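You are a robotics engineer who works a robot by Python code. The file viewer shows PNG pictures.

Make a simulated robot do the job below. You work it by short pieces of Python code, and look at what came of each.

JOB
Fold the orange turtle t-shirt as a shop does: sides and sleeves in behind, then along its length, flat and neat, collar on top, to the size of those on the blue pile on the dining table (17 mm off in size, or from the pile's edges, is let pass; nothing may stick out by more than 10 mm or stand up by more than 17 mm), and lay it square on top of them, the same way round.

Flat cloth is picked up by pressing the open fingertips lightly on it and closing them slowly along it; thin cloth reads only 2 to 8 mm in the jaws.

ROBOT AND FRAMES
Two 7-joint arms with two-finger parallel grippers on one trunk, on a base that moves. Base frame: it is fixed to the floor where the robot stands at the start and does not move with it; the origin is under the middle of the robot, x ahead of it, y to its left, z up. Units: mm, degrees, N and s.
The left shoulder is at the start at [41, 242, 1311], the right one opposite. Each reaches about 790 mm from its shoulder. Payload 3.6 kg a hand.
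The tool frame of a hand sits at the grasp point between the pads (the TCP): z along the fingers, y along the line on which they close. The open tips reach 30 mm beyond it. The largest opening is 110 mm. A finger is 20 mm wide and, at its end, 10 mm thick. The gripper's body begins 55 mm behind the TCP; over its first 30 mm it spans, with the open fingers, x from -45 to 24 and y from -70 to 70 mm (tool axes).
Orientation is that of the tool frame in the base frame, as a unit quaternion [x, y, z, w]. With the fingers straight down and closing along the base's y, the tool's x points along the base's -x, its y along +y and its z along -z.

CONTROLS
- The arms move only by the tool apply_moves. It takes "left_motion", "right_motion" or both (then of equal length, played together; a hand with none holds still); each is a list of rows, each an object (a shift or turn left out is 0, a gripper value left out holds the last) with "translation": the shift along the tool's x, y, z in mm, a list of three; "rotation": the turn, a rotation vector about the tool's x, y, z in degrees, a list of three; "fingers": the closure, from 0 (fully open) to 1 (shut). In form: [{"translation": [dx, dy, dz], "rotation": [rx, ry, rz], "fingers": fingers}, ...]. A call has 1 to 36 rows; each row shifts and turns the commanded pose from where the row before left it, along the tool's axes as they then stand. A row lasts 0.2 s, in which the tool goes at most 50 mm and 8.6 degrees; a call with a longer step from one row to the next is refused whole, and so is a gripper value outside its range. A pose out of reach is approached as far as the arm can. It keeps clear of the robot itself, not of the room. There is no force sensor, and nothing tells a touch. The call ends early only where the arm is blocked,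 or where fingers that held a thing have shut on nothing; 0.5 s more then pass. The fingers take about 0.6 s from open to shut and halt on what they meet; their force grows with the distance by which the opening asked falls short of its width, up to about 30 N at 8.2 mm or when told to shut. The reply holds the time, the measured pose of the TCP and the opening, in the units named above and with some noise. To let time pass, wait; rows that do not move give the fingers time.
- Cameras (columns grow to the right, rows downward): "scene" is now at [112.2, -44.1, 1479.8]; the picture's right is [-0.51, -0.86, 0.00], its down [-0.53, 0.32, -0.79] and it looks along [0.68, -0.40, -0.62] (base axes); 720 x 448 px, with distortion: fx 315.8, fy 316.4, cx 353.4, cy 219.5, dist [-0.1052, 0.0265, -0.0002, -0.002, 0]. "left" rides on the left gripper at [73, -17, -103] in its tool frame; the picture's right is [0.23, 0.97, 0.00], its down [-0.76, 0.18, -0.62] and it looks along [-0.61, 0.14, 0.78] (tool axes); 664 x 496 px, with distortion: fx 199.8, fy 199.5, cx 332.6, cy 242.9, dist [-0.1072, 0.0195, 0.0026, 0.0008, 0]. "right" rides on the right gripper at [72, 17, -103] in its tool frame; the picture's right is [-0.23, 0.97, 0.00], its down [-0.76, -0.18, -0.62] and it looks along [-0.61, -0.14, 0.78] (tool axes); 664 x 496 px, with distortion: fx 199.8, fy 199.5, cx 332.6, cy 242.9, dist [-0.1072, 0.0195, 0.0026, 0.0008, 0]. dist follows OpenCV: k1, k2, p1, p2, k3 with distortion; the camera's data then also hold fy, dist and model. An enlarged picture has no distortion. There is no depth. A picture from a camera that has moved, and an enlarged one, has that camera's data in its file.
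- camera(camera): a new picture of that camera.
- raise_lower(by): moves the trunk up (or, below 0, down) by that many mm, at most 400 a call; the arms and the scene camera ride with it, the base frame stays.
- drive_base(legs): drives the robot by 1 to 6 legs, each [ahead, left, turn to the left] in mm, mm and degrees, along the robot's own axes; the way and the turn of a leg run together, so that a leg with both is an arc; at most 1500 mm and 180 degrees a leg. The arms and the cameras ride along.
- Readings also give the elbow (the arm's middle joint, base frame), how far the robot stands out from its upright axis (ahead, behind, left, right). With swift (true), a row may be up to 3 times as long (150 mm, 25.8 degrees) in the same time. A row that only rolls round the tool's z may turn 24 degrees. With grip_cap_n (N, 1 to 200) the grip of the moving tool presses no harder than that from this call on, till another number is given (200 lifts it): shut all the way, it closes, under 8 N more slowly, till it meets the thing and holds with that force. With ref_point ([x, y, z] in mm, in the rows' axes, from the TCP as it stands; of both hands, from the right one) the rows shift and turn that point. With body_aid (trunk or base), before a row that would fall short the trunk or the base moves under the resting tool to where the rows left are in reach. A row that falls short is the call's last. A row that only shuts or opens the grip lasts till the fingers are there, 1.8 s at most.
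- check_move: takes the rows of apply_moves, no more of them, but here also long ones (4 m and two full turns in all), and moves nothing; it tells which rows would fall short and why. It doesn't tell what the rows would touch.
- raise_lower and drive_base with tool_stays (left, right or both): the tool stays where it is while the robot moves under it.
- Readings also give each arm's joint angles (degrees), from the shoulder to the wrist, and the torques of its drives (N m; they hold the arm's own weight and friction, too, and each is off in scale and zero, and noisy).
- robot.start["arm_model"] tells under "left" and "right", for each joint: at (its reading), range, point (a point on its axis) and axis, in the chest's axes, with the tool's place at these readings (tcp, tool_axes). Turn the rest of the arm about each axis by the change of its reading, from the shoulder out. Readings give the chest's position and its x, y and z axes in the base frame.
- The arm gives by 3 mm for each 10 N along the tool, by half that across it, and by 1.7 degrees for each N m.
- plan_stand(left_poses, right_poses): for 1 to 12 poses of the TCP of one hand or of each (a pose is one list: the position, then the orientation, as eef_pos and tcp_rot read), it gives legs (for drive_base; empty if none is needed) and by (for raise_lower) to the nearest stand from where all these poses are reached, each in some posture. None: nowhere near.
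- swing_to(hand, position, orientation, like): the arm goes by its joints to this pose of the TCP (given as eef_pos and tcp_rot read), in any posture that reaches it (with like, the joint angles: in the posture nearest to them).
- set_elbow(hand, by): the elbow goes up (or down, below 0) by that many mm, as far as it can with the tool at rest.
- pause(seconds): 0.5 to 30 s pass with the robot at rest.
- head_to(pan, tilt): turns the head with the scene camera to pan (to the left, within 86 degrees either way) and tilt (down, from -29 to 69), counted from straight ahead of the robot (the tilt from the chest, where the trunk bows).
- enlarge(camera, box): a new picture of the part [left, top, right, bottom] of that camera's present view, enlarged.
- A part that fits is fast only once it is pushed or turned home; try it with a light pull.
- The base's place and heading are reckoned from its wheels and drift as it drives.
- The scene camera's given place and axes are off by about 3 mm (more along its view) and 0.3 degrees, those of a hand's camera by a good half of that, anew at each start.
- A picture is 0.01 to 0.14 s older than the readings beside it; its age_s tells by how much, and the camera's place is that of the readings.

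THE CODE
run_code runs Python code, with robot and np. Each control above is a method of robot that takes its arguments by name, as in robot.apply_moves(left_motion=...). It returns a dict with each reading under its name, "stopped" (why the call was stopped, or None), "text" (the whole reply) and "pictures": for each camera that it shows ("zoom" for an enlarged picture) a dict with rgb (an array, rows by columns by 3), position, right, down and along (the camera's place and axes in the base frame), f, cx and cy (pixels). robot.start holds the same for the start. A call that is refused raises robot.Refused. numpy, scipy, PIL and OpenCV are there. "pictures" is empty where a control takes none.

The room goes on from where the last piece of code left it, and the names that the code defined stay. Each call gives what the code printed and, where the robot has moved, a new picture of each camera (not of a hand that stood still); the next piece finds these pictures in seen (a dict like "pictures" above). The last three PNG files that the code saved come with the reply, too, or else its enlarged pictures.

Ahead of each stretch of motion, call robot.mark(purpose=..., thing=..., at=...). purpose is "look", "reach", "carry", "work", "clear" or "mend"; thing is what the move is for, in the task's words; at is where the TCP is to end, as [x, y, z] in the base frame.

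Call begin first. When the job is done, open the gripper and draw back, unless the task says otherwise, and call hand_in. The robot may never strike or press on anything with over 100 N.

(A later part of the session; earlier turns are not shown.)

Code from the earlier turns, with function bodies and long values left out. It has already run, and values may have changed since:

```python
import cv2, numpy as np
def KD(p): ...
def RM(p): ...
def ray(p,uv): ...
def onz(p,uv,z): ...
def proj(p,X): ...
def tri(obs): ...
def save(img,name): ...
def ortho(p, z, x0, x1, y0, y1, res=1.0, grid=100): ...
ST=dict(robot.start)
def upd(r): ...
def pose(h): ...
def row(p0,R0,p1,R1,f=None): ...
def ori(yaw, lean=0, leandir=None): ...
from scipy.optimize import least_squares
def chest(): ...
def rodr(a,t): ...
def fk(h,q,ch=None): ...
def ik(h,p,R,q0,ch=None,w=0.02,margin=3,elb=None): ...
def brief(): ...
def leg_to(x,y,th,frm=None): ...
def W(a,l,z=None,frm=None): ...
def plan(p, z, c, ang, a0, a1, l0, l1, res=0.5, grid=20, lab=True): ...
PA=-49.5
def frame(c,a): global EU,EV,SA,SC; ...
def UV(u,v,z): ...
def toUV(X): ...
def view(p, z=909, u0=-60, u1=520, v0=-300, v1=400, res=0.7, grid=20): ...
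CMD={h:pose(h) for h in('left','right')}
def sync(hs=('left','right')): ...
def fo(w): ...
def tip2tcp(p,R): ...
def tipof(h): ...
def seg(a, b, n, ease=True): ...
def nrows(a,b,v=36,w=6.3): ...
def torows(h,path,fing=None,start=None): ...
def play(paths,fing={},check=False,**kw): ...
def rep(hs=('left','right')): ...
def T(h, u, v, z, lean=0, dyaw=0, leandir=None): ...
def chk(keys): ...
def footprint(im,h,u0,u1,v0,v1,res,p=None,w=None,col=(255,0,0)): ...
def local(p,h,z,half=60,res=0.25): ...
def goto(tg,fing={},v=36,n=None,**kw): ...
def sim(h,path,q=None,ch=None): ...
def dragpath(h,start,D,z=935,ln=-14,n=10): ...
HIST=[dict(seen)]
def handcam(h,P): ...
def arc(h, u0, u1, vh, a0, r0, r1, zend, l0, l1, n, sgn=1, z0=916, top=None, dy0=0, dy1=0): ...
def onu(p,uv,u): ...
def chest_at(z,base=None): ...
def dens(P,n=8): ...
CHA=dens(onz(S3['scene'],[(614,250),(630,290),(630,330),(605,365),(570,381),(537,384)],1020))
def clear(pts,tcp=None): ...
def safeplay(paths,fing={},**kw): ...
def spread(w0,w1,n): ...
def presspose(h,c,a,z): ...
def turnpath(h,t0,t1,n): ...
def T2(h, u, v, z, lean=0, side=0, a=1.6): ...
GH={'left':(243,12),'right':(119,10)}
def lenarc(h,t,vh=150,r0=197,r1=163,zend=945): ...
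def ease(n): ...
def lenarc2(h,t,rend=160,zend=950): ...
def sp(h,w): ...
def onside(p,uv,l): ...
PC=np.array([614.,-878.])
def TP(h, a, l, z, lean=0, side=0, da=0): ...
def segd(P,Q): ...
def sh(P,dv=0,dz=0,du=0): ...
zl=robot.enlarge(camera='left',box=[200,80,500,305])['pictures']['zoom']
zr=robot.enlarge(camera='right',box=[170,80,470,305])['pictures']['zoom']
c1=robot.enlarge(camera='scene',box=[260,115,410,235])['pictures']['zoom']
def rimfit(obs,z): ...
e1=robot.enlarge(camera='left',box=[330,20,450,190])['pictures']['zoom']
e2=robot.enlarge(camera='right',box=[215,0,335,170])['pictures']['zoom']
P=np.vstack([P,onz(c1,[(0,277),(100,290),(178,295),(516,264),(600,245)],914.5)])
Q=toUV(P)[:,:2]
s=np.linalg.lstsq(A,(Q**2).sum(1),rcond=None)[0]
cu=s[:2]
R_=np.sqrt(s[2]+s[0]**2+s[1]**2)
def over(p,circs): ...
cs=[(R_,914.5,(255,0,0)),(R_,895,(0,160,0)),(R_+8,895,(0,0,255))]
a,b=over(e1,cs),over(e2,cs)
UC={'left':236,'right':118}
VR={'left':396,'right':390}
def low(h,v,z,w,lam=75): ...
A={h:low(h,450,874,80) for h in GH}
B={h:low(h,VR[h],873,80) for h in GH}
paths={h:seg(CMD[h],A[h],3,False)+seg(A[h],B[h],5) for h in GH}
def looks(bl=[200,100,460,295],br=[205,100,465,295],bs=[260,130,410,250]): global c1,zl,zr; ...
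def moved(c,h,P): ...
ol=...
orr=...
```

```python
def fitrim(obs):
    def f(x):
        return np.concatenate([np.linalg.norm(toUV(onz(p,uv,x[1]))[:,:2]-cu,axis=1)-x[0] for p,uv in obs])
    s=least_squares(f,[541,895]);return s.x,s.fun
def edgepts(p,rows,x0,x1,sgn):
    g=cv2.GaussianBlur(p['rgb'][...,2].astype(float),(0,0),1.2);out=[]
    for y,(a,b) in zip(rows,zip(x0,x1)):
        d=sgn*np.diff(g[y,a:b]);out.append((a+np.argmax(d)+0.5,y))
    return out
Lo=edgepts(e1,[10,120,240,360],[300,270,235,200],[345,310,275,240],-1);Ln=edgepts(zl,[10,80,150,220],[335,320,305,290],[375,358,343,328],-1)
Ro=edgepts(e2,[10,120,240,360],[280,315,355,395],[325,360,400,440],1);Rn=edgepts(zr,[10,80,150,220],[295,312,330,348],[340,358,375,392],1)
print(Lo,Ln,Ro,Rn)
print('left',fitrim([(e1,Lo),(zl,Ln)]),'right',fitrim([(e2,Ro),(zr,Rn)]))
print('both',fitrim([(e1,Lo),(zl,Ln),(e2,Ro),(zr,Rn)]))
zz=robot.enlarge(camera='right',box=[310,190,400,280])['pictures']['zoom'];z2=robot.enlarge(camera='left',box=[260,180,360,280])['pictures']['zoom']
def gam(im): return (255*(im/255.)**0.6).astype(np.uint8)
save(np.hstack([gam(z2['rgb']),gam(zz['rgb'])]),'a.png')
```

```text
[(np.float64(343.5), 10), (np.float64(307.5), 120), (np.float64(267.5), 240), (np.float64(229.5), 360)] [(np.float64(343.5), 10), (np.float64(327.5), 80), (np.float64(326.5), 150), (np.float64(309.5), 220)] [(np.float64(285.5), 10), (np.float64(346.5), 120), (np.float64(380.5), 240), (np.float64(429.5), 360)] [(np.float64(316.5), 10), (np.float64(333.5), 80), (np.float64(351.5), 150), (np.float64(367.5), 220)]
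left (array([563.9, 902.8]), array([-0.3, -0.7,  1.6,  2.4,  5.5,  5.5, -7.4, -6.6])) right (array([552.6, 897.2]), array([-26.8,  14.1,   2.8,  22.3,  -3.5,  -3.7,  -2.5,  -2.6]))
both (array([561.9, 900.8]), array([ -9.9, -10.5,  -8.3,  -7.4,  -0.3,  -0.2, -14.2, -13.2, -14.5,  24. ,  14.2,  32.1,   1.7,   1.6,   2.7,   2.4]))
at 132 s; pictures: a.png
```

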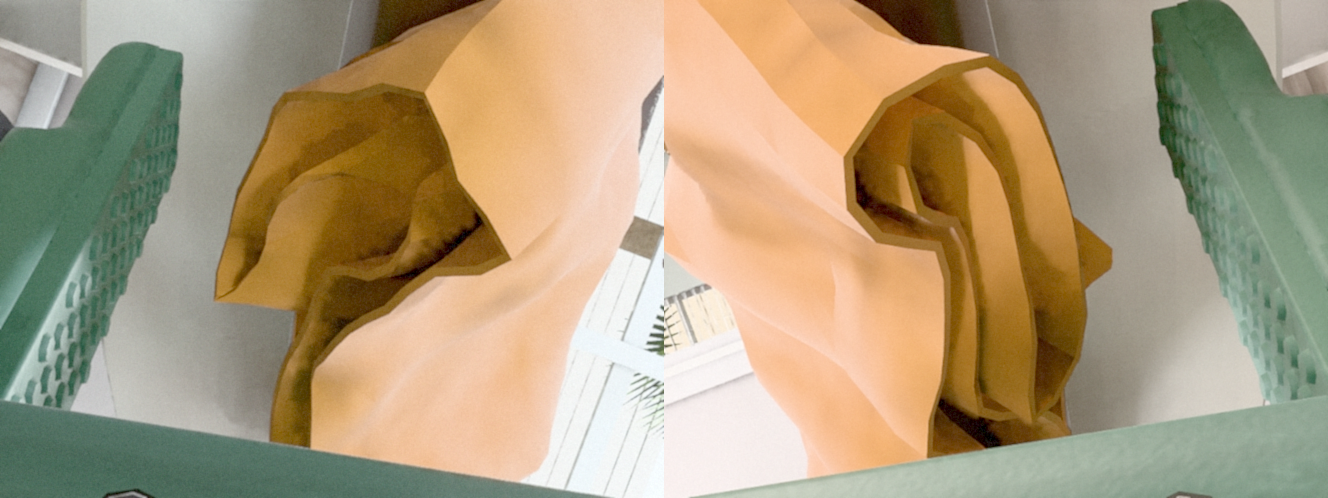

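```python
VR={'left':394,'right':389}
st=[(0,880,74),(0,887,67),(2,893,60),(4,899,54),(6,905,48),(6,910,43)]
paths={h:[low(h,VR[h]+dv,z,w) for dv,z,w in st] for h in GH}
robot.mark(purpose='reach',thing='open end of the folded orange t-shirt',at=paths['left'][-1][0].tolist())
r=safeplay(paths,{h:[fo(w) for _,_,w in st] for h in GH});rep()
looks([240,140,420,275],[245,140,425,275])
```

```text
left tip uv [236.8 395.2 931.2] err [0.2 1.1 0.4] 0.08 w 42.7 tq [13.93, -1.78, 5.36, 1.87, -1.03, -0.52, 0.15] q [  78.   22. -116.  104.   14.  -97.   55.] elb [ 507.2  627.3 1126. ]
right tip uv [118.  390.3 931.9] err [-0.6  0.6  1.2] 0.29 w 42.8 tq [12.1, -0.29, 5.59, 1.45, -0.94, -0.85, -0.1] q [  74.   23. -112.  104.   13.  -96.   51.] elb [-166.3  620.1 1113. ]
at 134 s; pictures: scene, right, left, a.png, b.png
```

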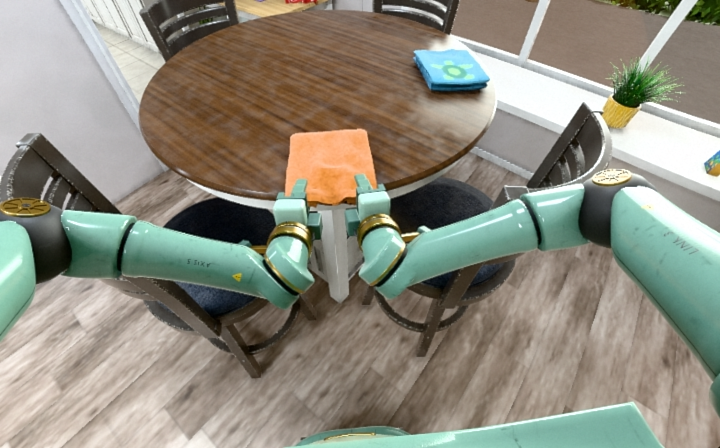

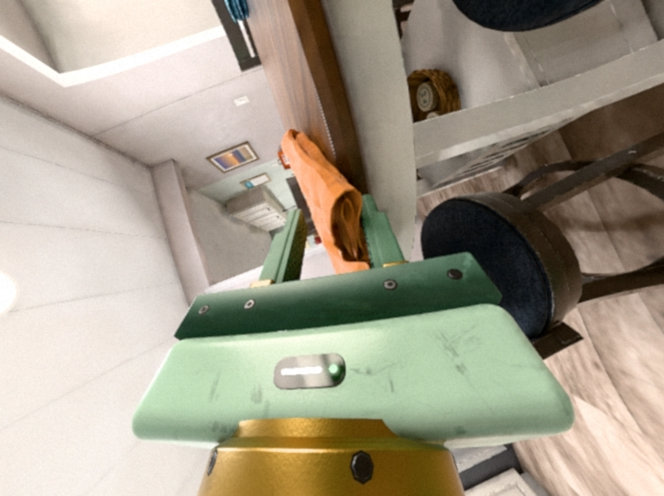

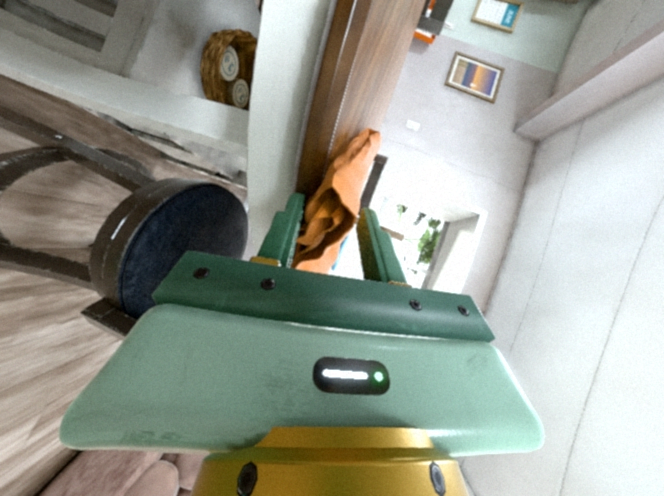

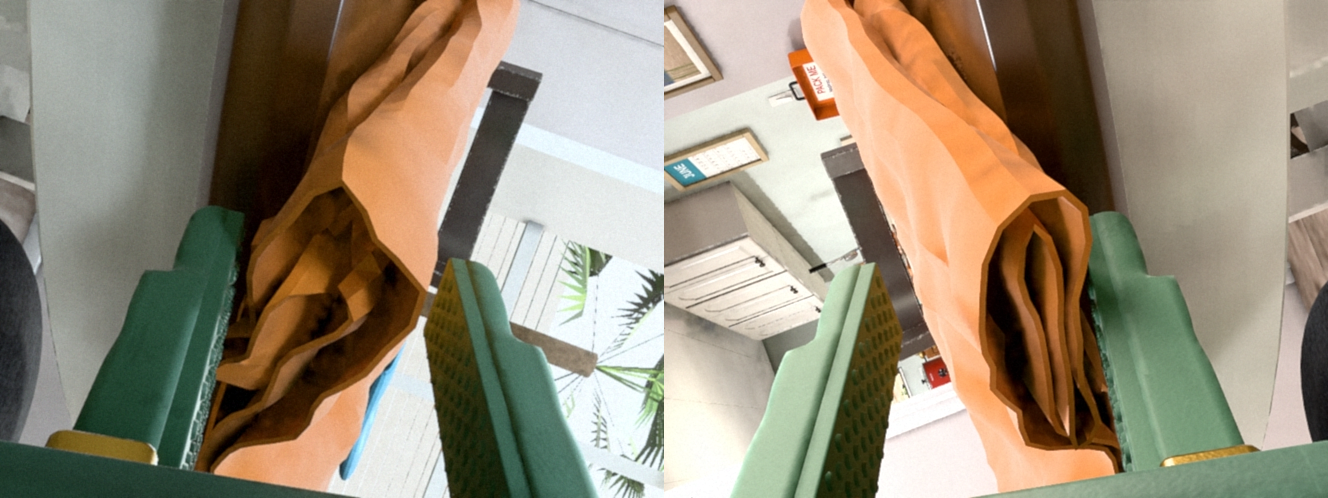

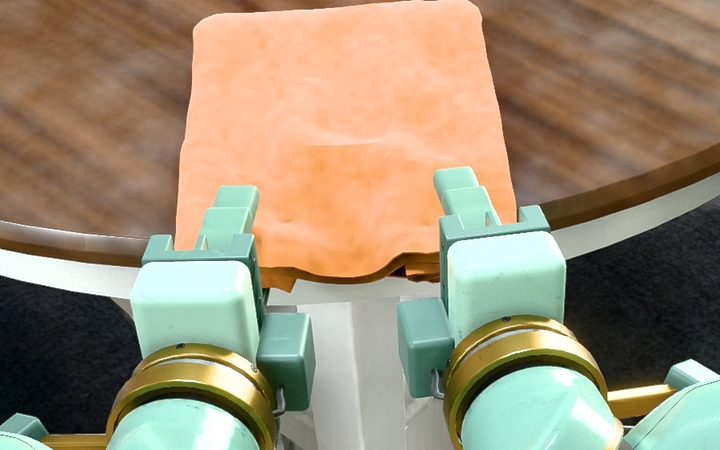

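```python
st=[(3,913,39),(1,914,33),(1,914,26),(1,914,19),(1,914,12),(1,914,8),(1,914,8)]
paths={h:[low(h,VR[h]+dv,z,w) for dv,z,w in st] for h in GH}
robot.mark(purpose='reach',thing='clamp the open end of the folded orange t-shirt',at=paths['left'][-1][0].tolist())
r=safeplay(paths,{h:[fo(w) for _,_,w in st[:-2]]+[1,1] for h in GH});rep()
looks([240,140,420,275],[245,140,425,275])
```

```text
left tip uv [236.2 395.  918.9] err [-0.5  1.   0.9] 0.19 w 6.5 tq [12.6, -1.96, 4.18, 1.38, -0.45, -0.29, 0.07] q [  77.   21. -117.  102.   13.  -96.   57.] elb [ 501.7  627.9 1120.8]
right tip uv [117.7 389.6 920.4] err [-0.7  0.4  2.3] 0.55 w 6.5 tq [9.97, -0.44, 4.31, 1.53, -0.33, -0.29, -0.03] q [  74.   22. -113.  101.   11.  -96.   53.] elb [-162.1  621.  1108. ]
at 136 s; pictures: scene, right, left, a.png, b.png
```

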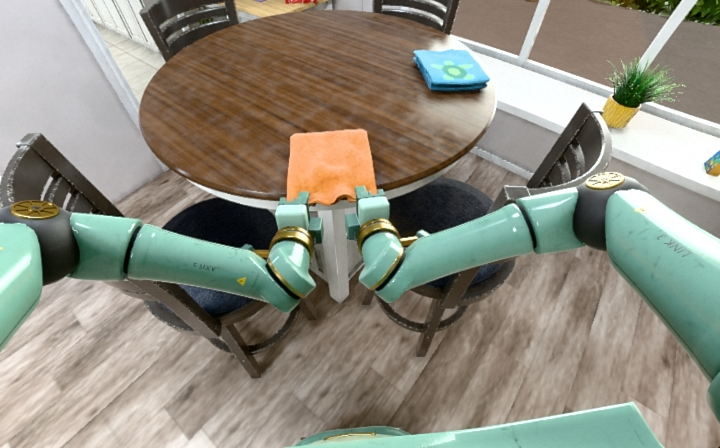

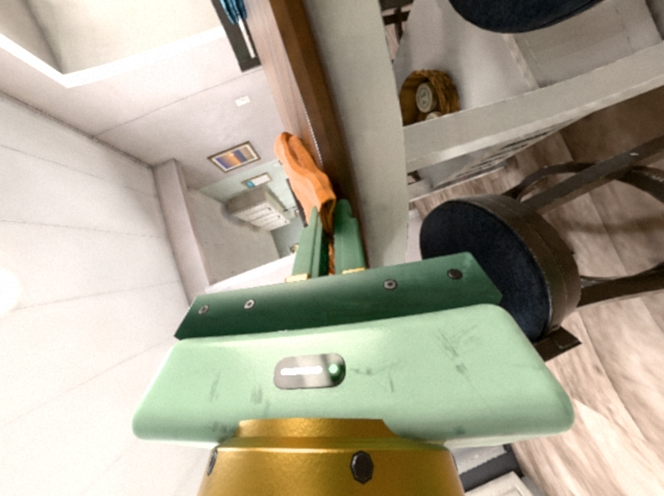

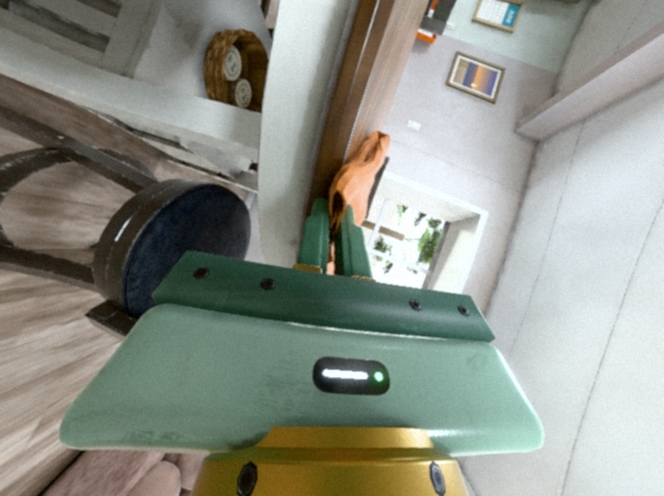

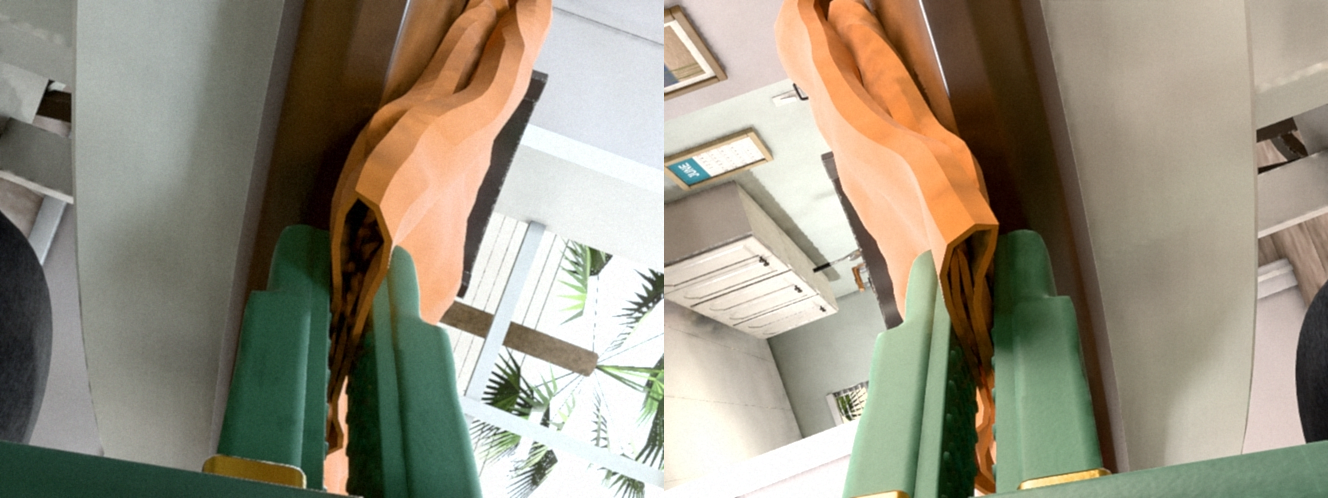

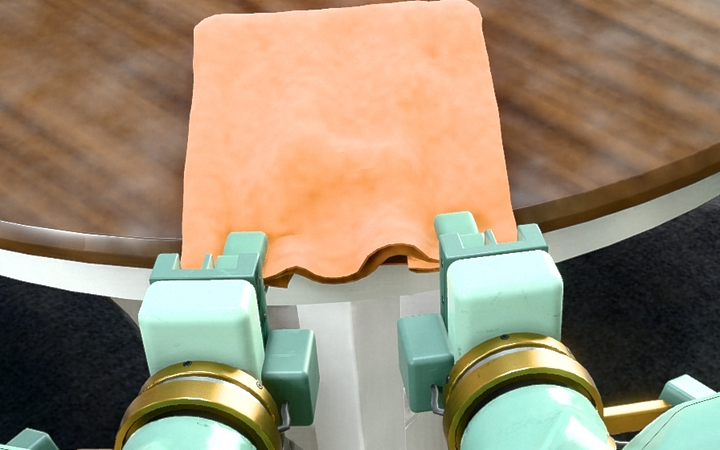

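```python
DV={'left':2.5,'right':-2.5}
def lift(h,v,z,lam): return T2(h,UC[h],v+DV[h],z,lam,5,0.8)
keys=[(391,945,70),(385,985,58),(375,1025,46)]
paths={}
for h in GH:
    P=[];a=CMD[h]
    for k in keys:
        b=lift(h,*k);P+=seg(a,b,2,False);a=b
    paths[h]=P
robot.mark(purpose='carry',thing='folded orange t-shirt',at=lift('left',350,1160,15)[0].tolist())
r=safeplay(paths);rep()
looks([200,60,460,255],[205,60,465,255],[250,70,420,230])
```

```text
left tip uv [ 236.7  378.3 1025.5] err [0.1 1.1 0.4] 0.26 w 6.1 tq [15.37, -0.84, 6.38, -0.23, -0.79, 0.02, 0.09] q [ 100.   26. -104.  108.   64.  -82.   27.] elb [ 525.1  614.7 1244.9]
right tip uv [ 118.6  373.3 1026.5] err [-0.   0.9  1.5] 0.05 w 6.3 tq [13.64, 0.69, 7.02, 0.63, -0.61, -0.22, -0.07] q [ 95.  26. -99. 106.  65. -86.  25.] elb [-181.   600.3 1224. ]
at 138 s; pictures: scene, right, left, a.png, b.png
```

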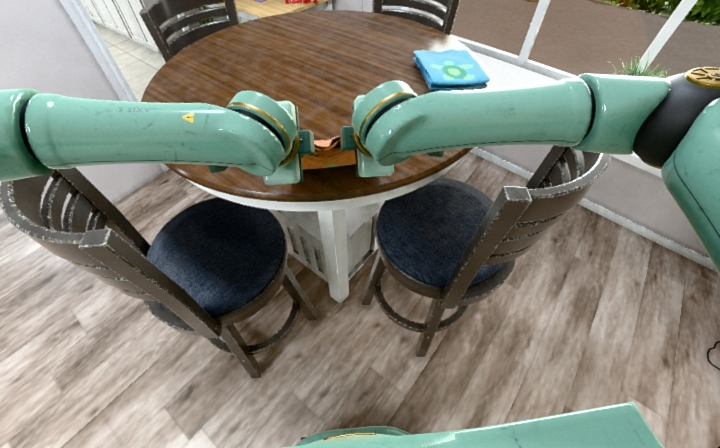

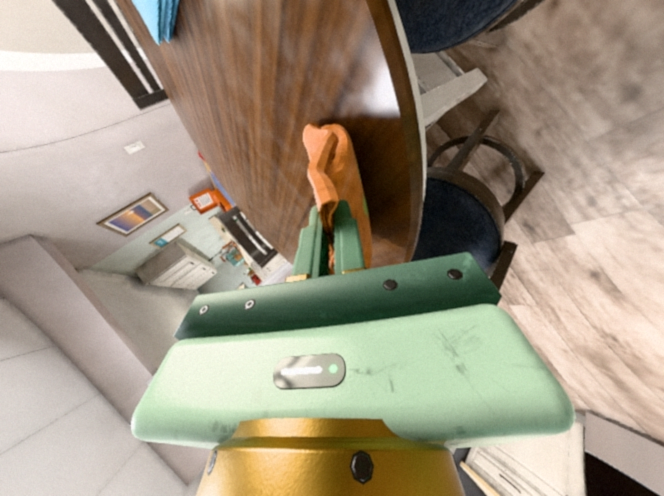

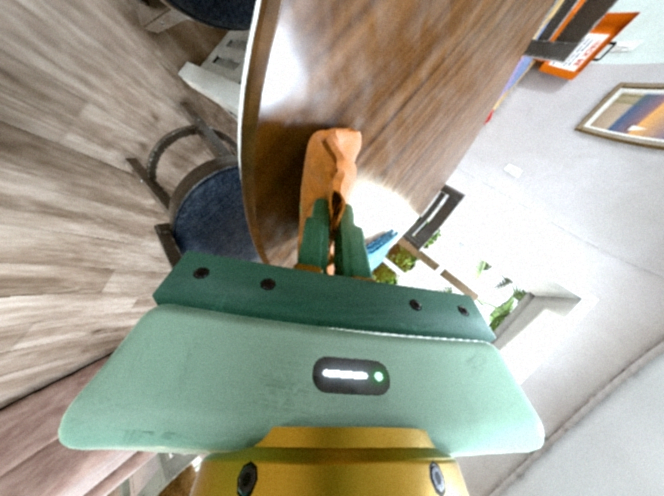

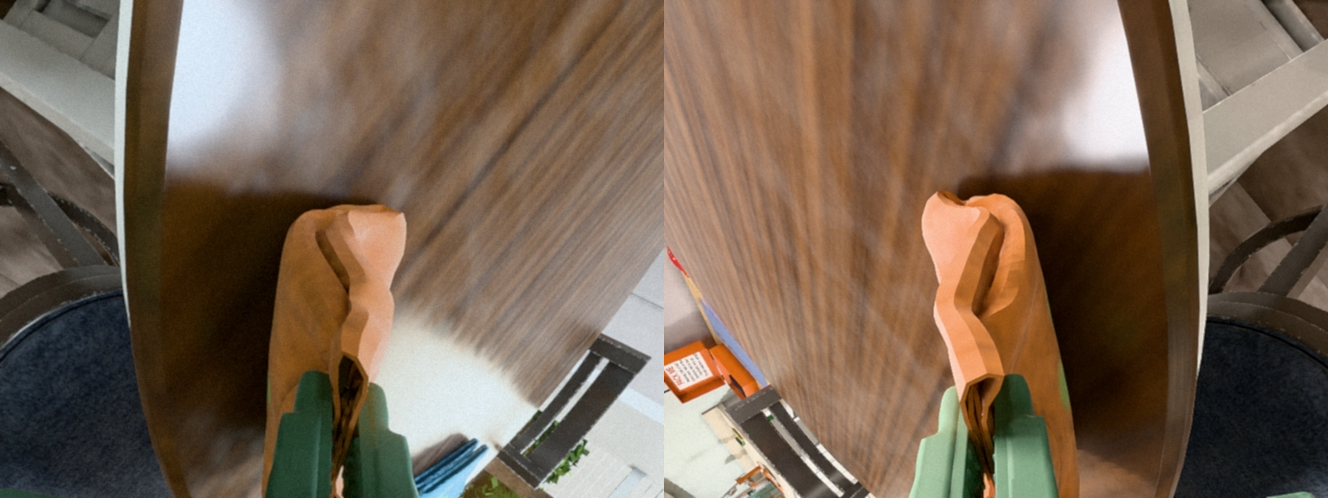

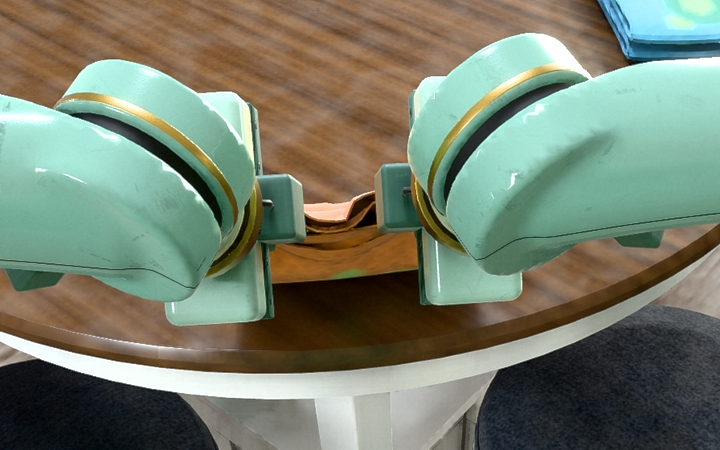

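```python
looks([285,160,385,275],[285,160,385,275],[300,125,370,180])
im=np.hstack([zl['rgb'],zr['rgb']]);save(gam(im),'a.png');save(gam(c1['rgb']),'b.png')
```

```text
at 138 s; pictures: a.png, b.png
```

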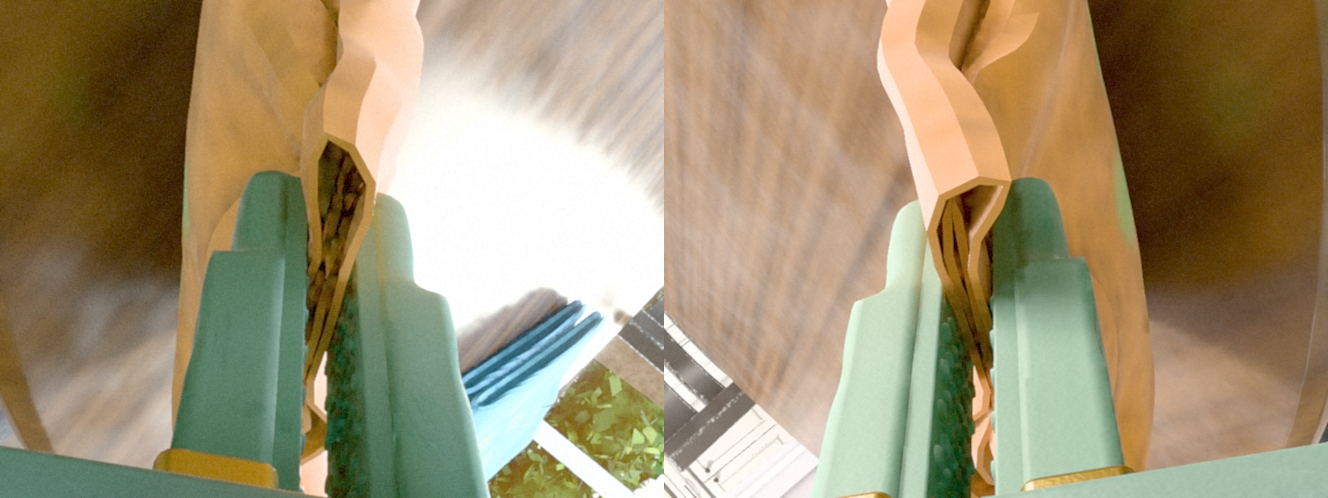

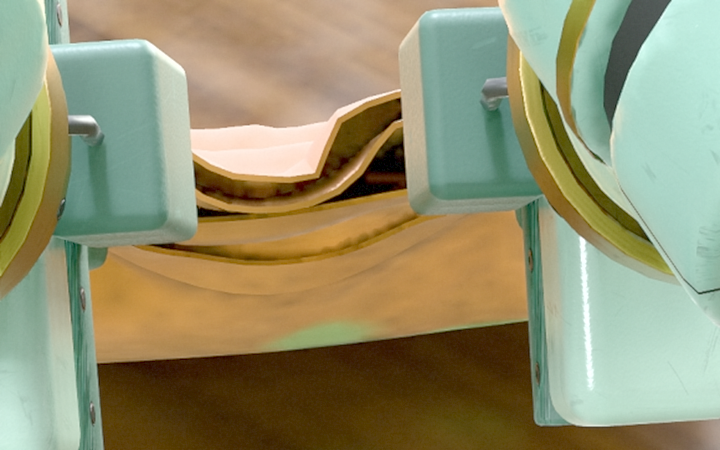

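```python
def floorpic(p):
    im=ortho(p,0,-1000,700,-1800,800,4.5,200)
    # hide rays outside the lens
    xs=np.arange(700,-1000,-4.5);ys=np.arange(800,-1800,-4.5);X,Y=np.meshgrid(xs,ys,indexing='ij')
    c=(np.c_[X.ravel(),Y.ravel(),np.zeros(X.size)]-np.array(p['position']))@RM(p).T
    bad=(np.hypot(c[:,0],c[:,1])>2.6*c[:,2]).reshape(X.shape);im[bad]=0;return im
l=robot.camera(camera='left')['pictures']['left'];rr=robot.camera(camera='right')['pictures']['right']
ims=[floorpic(p) for p in (HIST[-1]['scene'],HIST[-1]['left'],l,HIST[-1]['right'],rr,HIST[0]['left'])]
save(np.vstack([np.hstack(ims[:3]),np.hstack(ims[3:])]),'f2.png')
```

```text
at 138 s; pictures: f2.png
```

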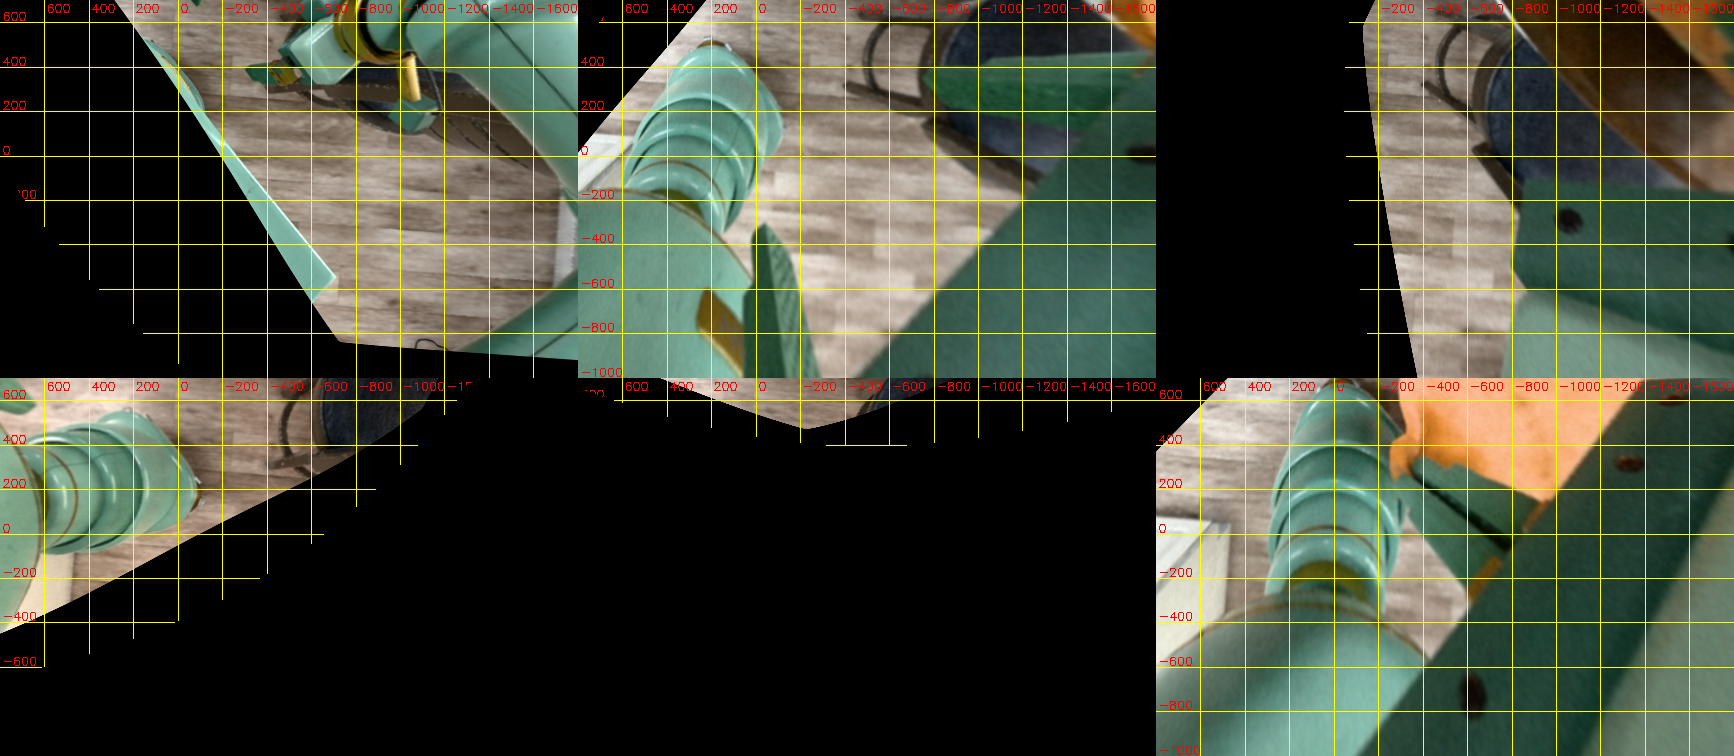

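View /workdir/runs/start0/f2.png

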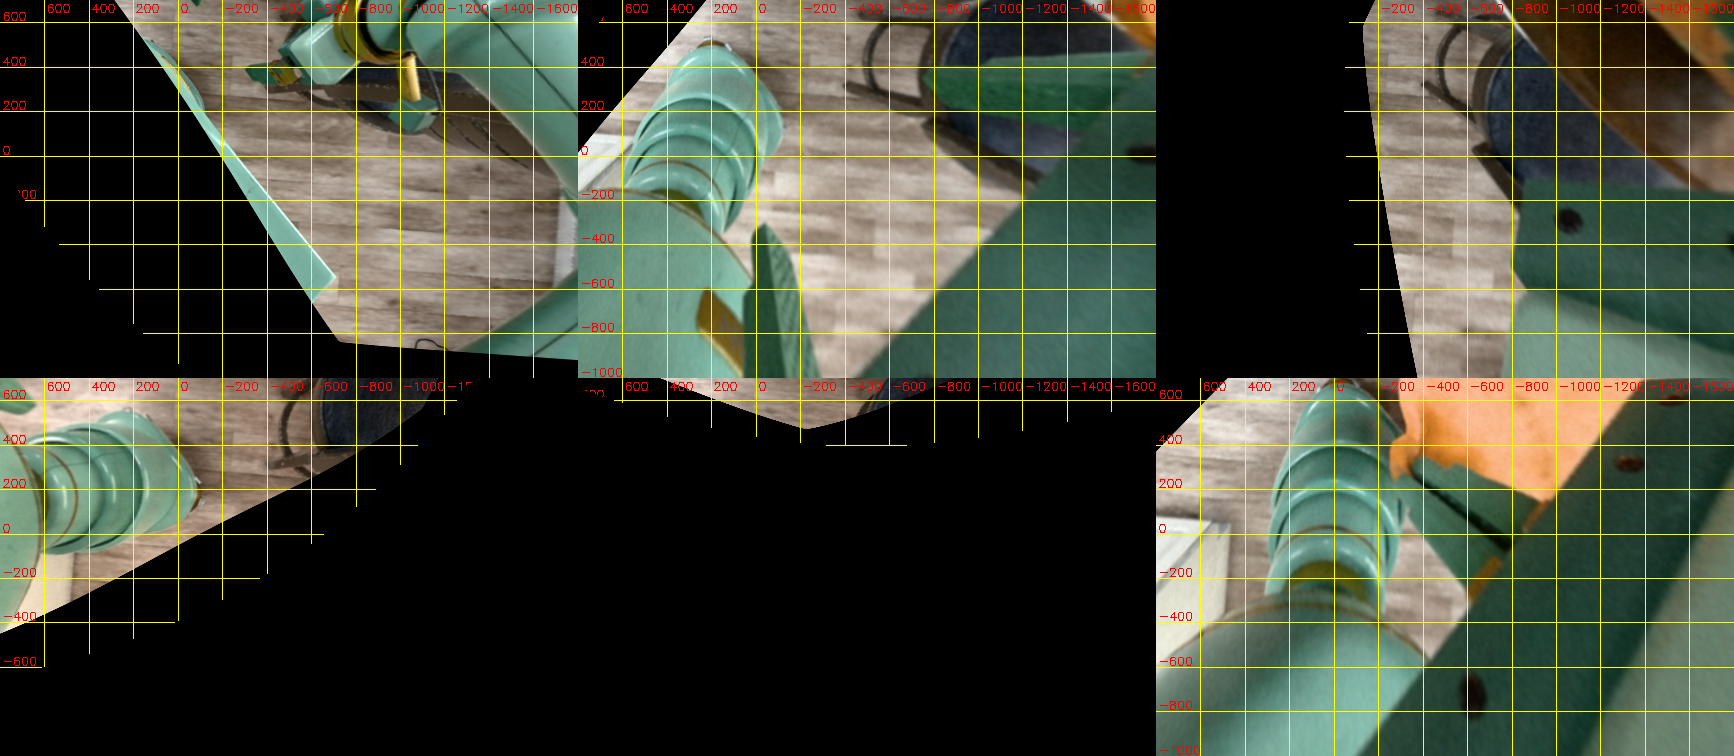

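```python
keys=[(362,1075,33),(358,1120,20),(375,1160,12),(440,1178,8),(520,1180,6)]
paths={}
for h in GH:
    P=[];a=CMD[h]
    for k in keys:
        b=lift(h,*k);P+=seg(a,b,3,False);a=b
    paths[h]=P
robot.mark(purpose='carry',thing='folded orange t-shirt',at=(paths['left'][-1][0]+[0,0,100]).tolist())
r=safeplay(paths)
r=upd(robot.raise_lower(by=100));print(r['stopped']);sync();rep();print(ST['chest position'],ST['stands out'])
looks([200,40,460,235],[205,40,465,235],[240,130,440,330])
```

```text
None
left tip uv [ 235.9  523.2 1279. ] err [0. 0. 0.] 0.0 w 6.1 tq [15.39, 0.05, 5.9, -3.17, -0.06, -0.02, 0.15] q [ 120.   25.  -94.   98.  144. -106.   15.] elb [ 517.3  664.3 1466. ]
right tip uv [ 118.1  518.7 1279.9] err [0. 0. 0.] 0.0 w 6.1 tq [12.88, 0.57, 6.53, -2.14, 0.01, -0.16, -0.04] q [ 119.   24.  -94.   96.  144. -106.   17.] elb [-169.4  647.3 1464. ]
[265.7, 141.8, 1334.3] [480.0, 290.0, 410.0, 400.0]
at 143 s; pictures: scene, right, left, a.png, b.png
```

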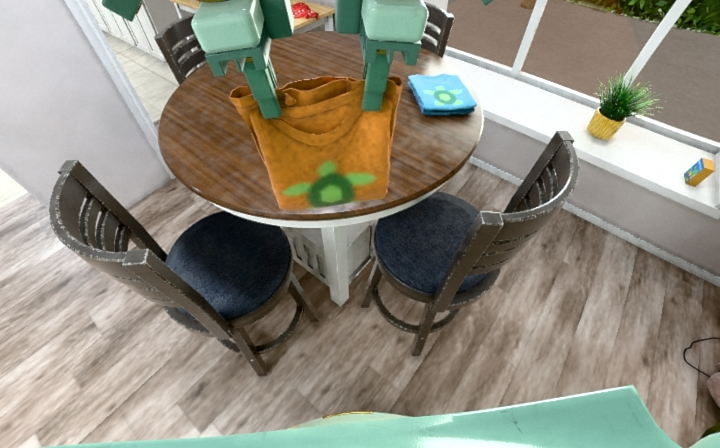

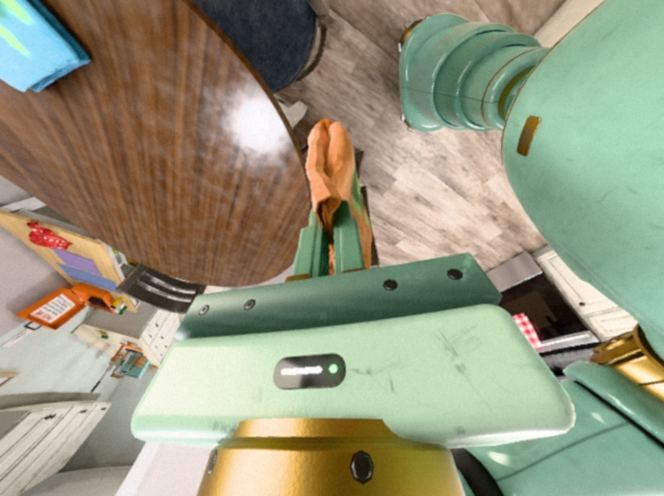

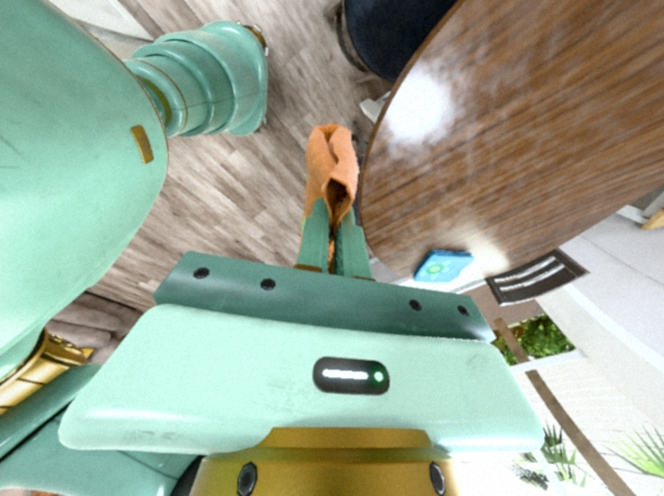

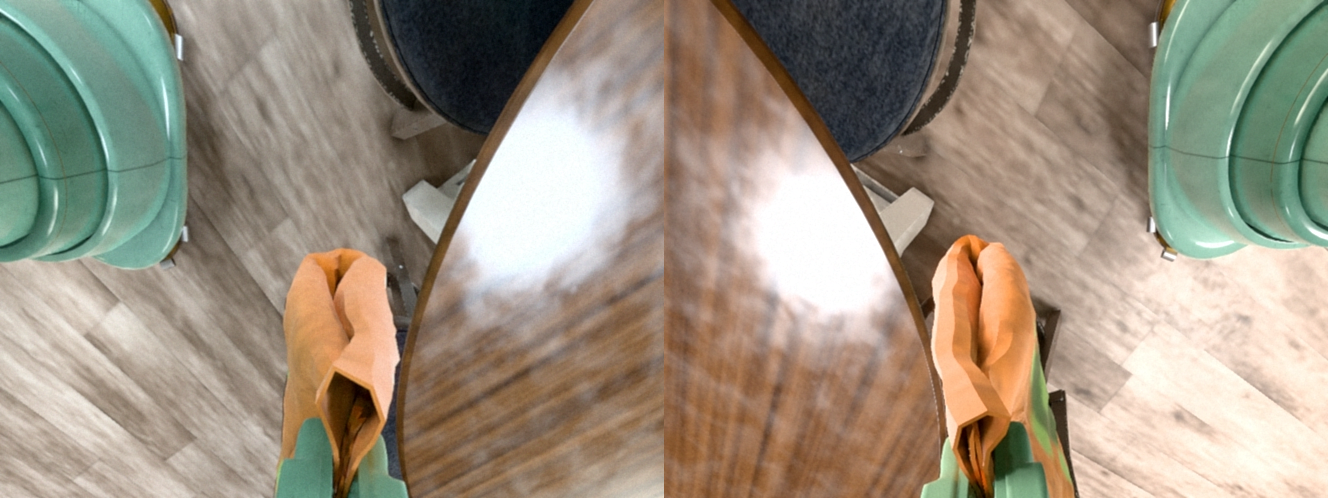

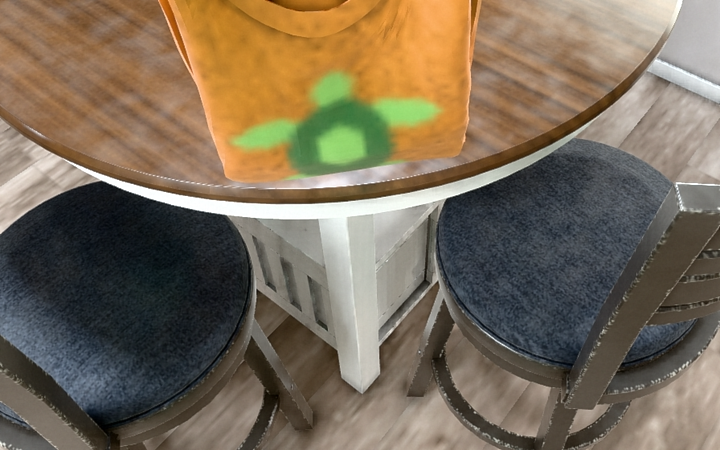

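```python
HIST.append(dict(seen))
c1=robot.enlarge(camera='scene',box=[220,55,420,180])['pictures']['zoom'];save(gam(c1['rgb']),'a.png')
c2=robot.enlarge(camera='scene',box=[222,65,322,135])['pictures']['zoom'];save(gam(c2['rgb']),'b.png')
```

```text
at 144 s; pictures: a.png, b.png
```

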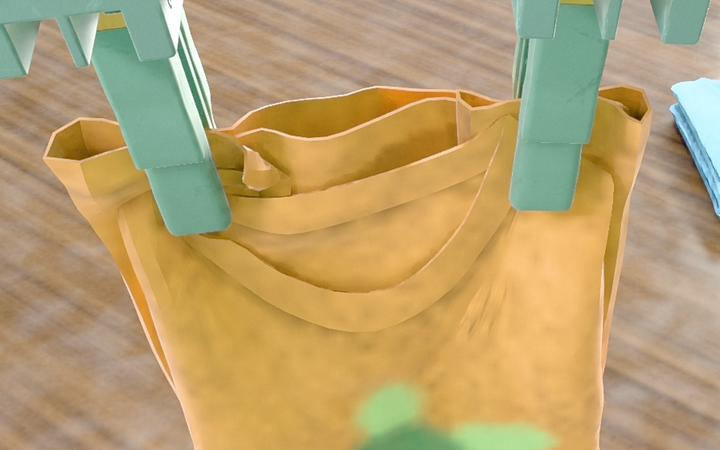

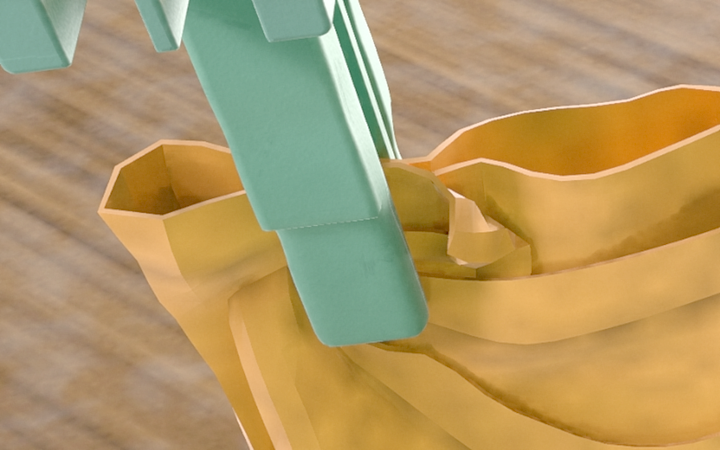

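```python
WP=[(-170,-110,-55),(-240,-760,-35),(60,-1135,5)]
poly=np.array([(205,0),(190,170),(140,250),(-200,250),(-290,100),(-290,-100),(-200,-250),(140,-250),(190,-170),(205,0)]);poly=dens(poly,6)
obs=[((417,-590),215),((295,-398),25),((221,-716),25),((944,-130),215),((800,50),25),((100,480),10),((-100,480),10),((-850,-1100),80)]
cur=tuple(ST['robot x, y, heading']);legs=[]
for w in WP:
    L=leg_to(*w,frm=cur);legs.append(L);x,y,t=cur;mn=1e9;mb=1e9
    for i in range(40):
        a=np.radians(t+L[2]/80);x+=(L[0]*np.cos(a)-L[1]*np.sin(a))/40;y+=(L[0]*np.sin(a)+L[1]*np.cos(a))/40;t+=L[2]/40
        a=np.radians(t);P=poly@np.array([[np.cos(a),np.sin(a)],[-np.sin(a),np.cos(a)]])+[x,y]
        mn=min(mn,min(np.linalg.norm(P-c,axis=1).min()-r_ for c,r_ in obs));mb=min(mb,np.linalg.norm(CHA[:,:2]-[x,y],axis=1).min())
    print(np.round(L),round(x),round(y),round(t),'clear',round(mn),'to back',round(mb));cur=w
```

```text
[ -46. -497.   -4.] -170 -110 -55 clear 49 to back 480
[ 412. -512.   20.] -240 -760 -35 clear 182 to back 424
[ 395. -290.   40.] 60 -1135 5 clear 122 to back 417
at 144 s; pictures: none, as the robot has not moved
```

```python
robot.mark(purpose='carry',thing='folded orange t-shirt',at=W(440,58,1310,(60,-1135,5)).tolist())
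r=upd(robot.drive_base(legs=legs));print(r['stopped'],ST['robot x, y, heading']);sync();rep()
```

```text
None [73.9, -1136.4, 6.9]
left tip uv [-370.9 -121.  1280.3] err [0. 0. 0.] 0.0 w 5.6 tq [15.0, -0.62, 5.28, -3.06, -0.19, 0.13, 0.22] q [ 120.   25.  -94.   97.  145. -106.   15.] elb [-338.7  192.6 1467.1]
right tip uv [-430.3 -223.1 1281. ] err [0. 0. 0.] 0.0 w 6.1 tq [12.63, 0.98, 6.21, -1.87, -0.12, -0.1, -0.09] q [ 119.   24.  -94.   96.  144. -106.   17.] elb [-693.7 -396.  1465.1]
at 158 s; pictures: scene, right, left
```

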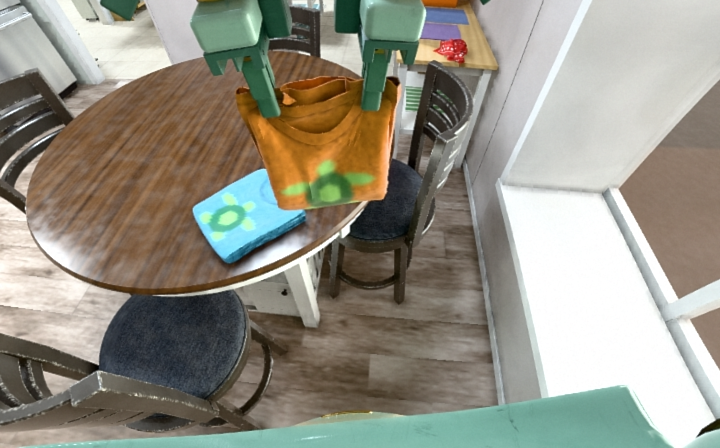

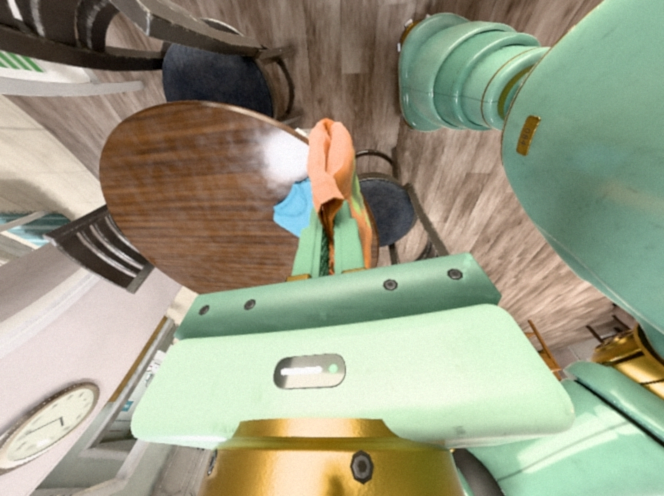

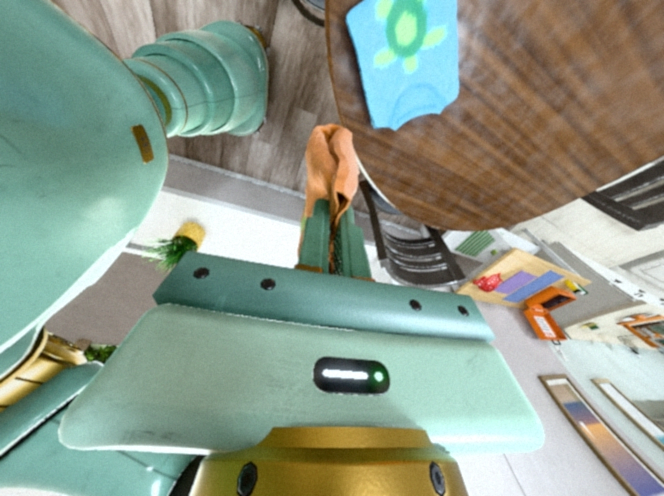

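```python
HIST.append(dict(seen))
c2=robot.enlarge(camera='scene',box=[222,65,322,135])['pictures']['zoom'];save(gam(c2['rgb']),'b.png')
q1=robot.enlarge(camera='scene',box=[180,160,330,275])['pictures']['zoom']
q2=robot.enlarge(camera='left',box=[320,0,500,150])['pictures']['zoom']
save(np.hstack([plan(p,956,PC,PA,-150,150,-130,130) for p in (q1,q2)]),'p.png')
print('chair front leg',onz(seen['scene'],[(285,349)],0),onz(seen['right'],[(292,48)],0),'ring',onz(seen['scene'],[(272,370),(255,400),(268,345)],200),'post',onz(seen['scene'],[(88,385)],1015),'table leg',onz(seen['scene'],[(312,327)],0))
```

```text
chair front leg [[ 576.2 -805.5    0. ]] [[  823.9 -1340.5     0. ]] ring [[ 441.2 -811.1  200. ]
 [ 332.4 -766.   200. ]
 [ 535.5 -778.6  200. ]] post [[ 238.5 -753.6 1015. ]] table leg [[ 684.5 -918.9    0. ]]
at 158 s; pictures: b.png, p.png
```

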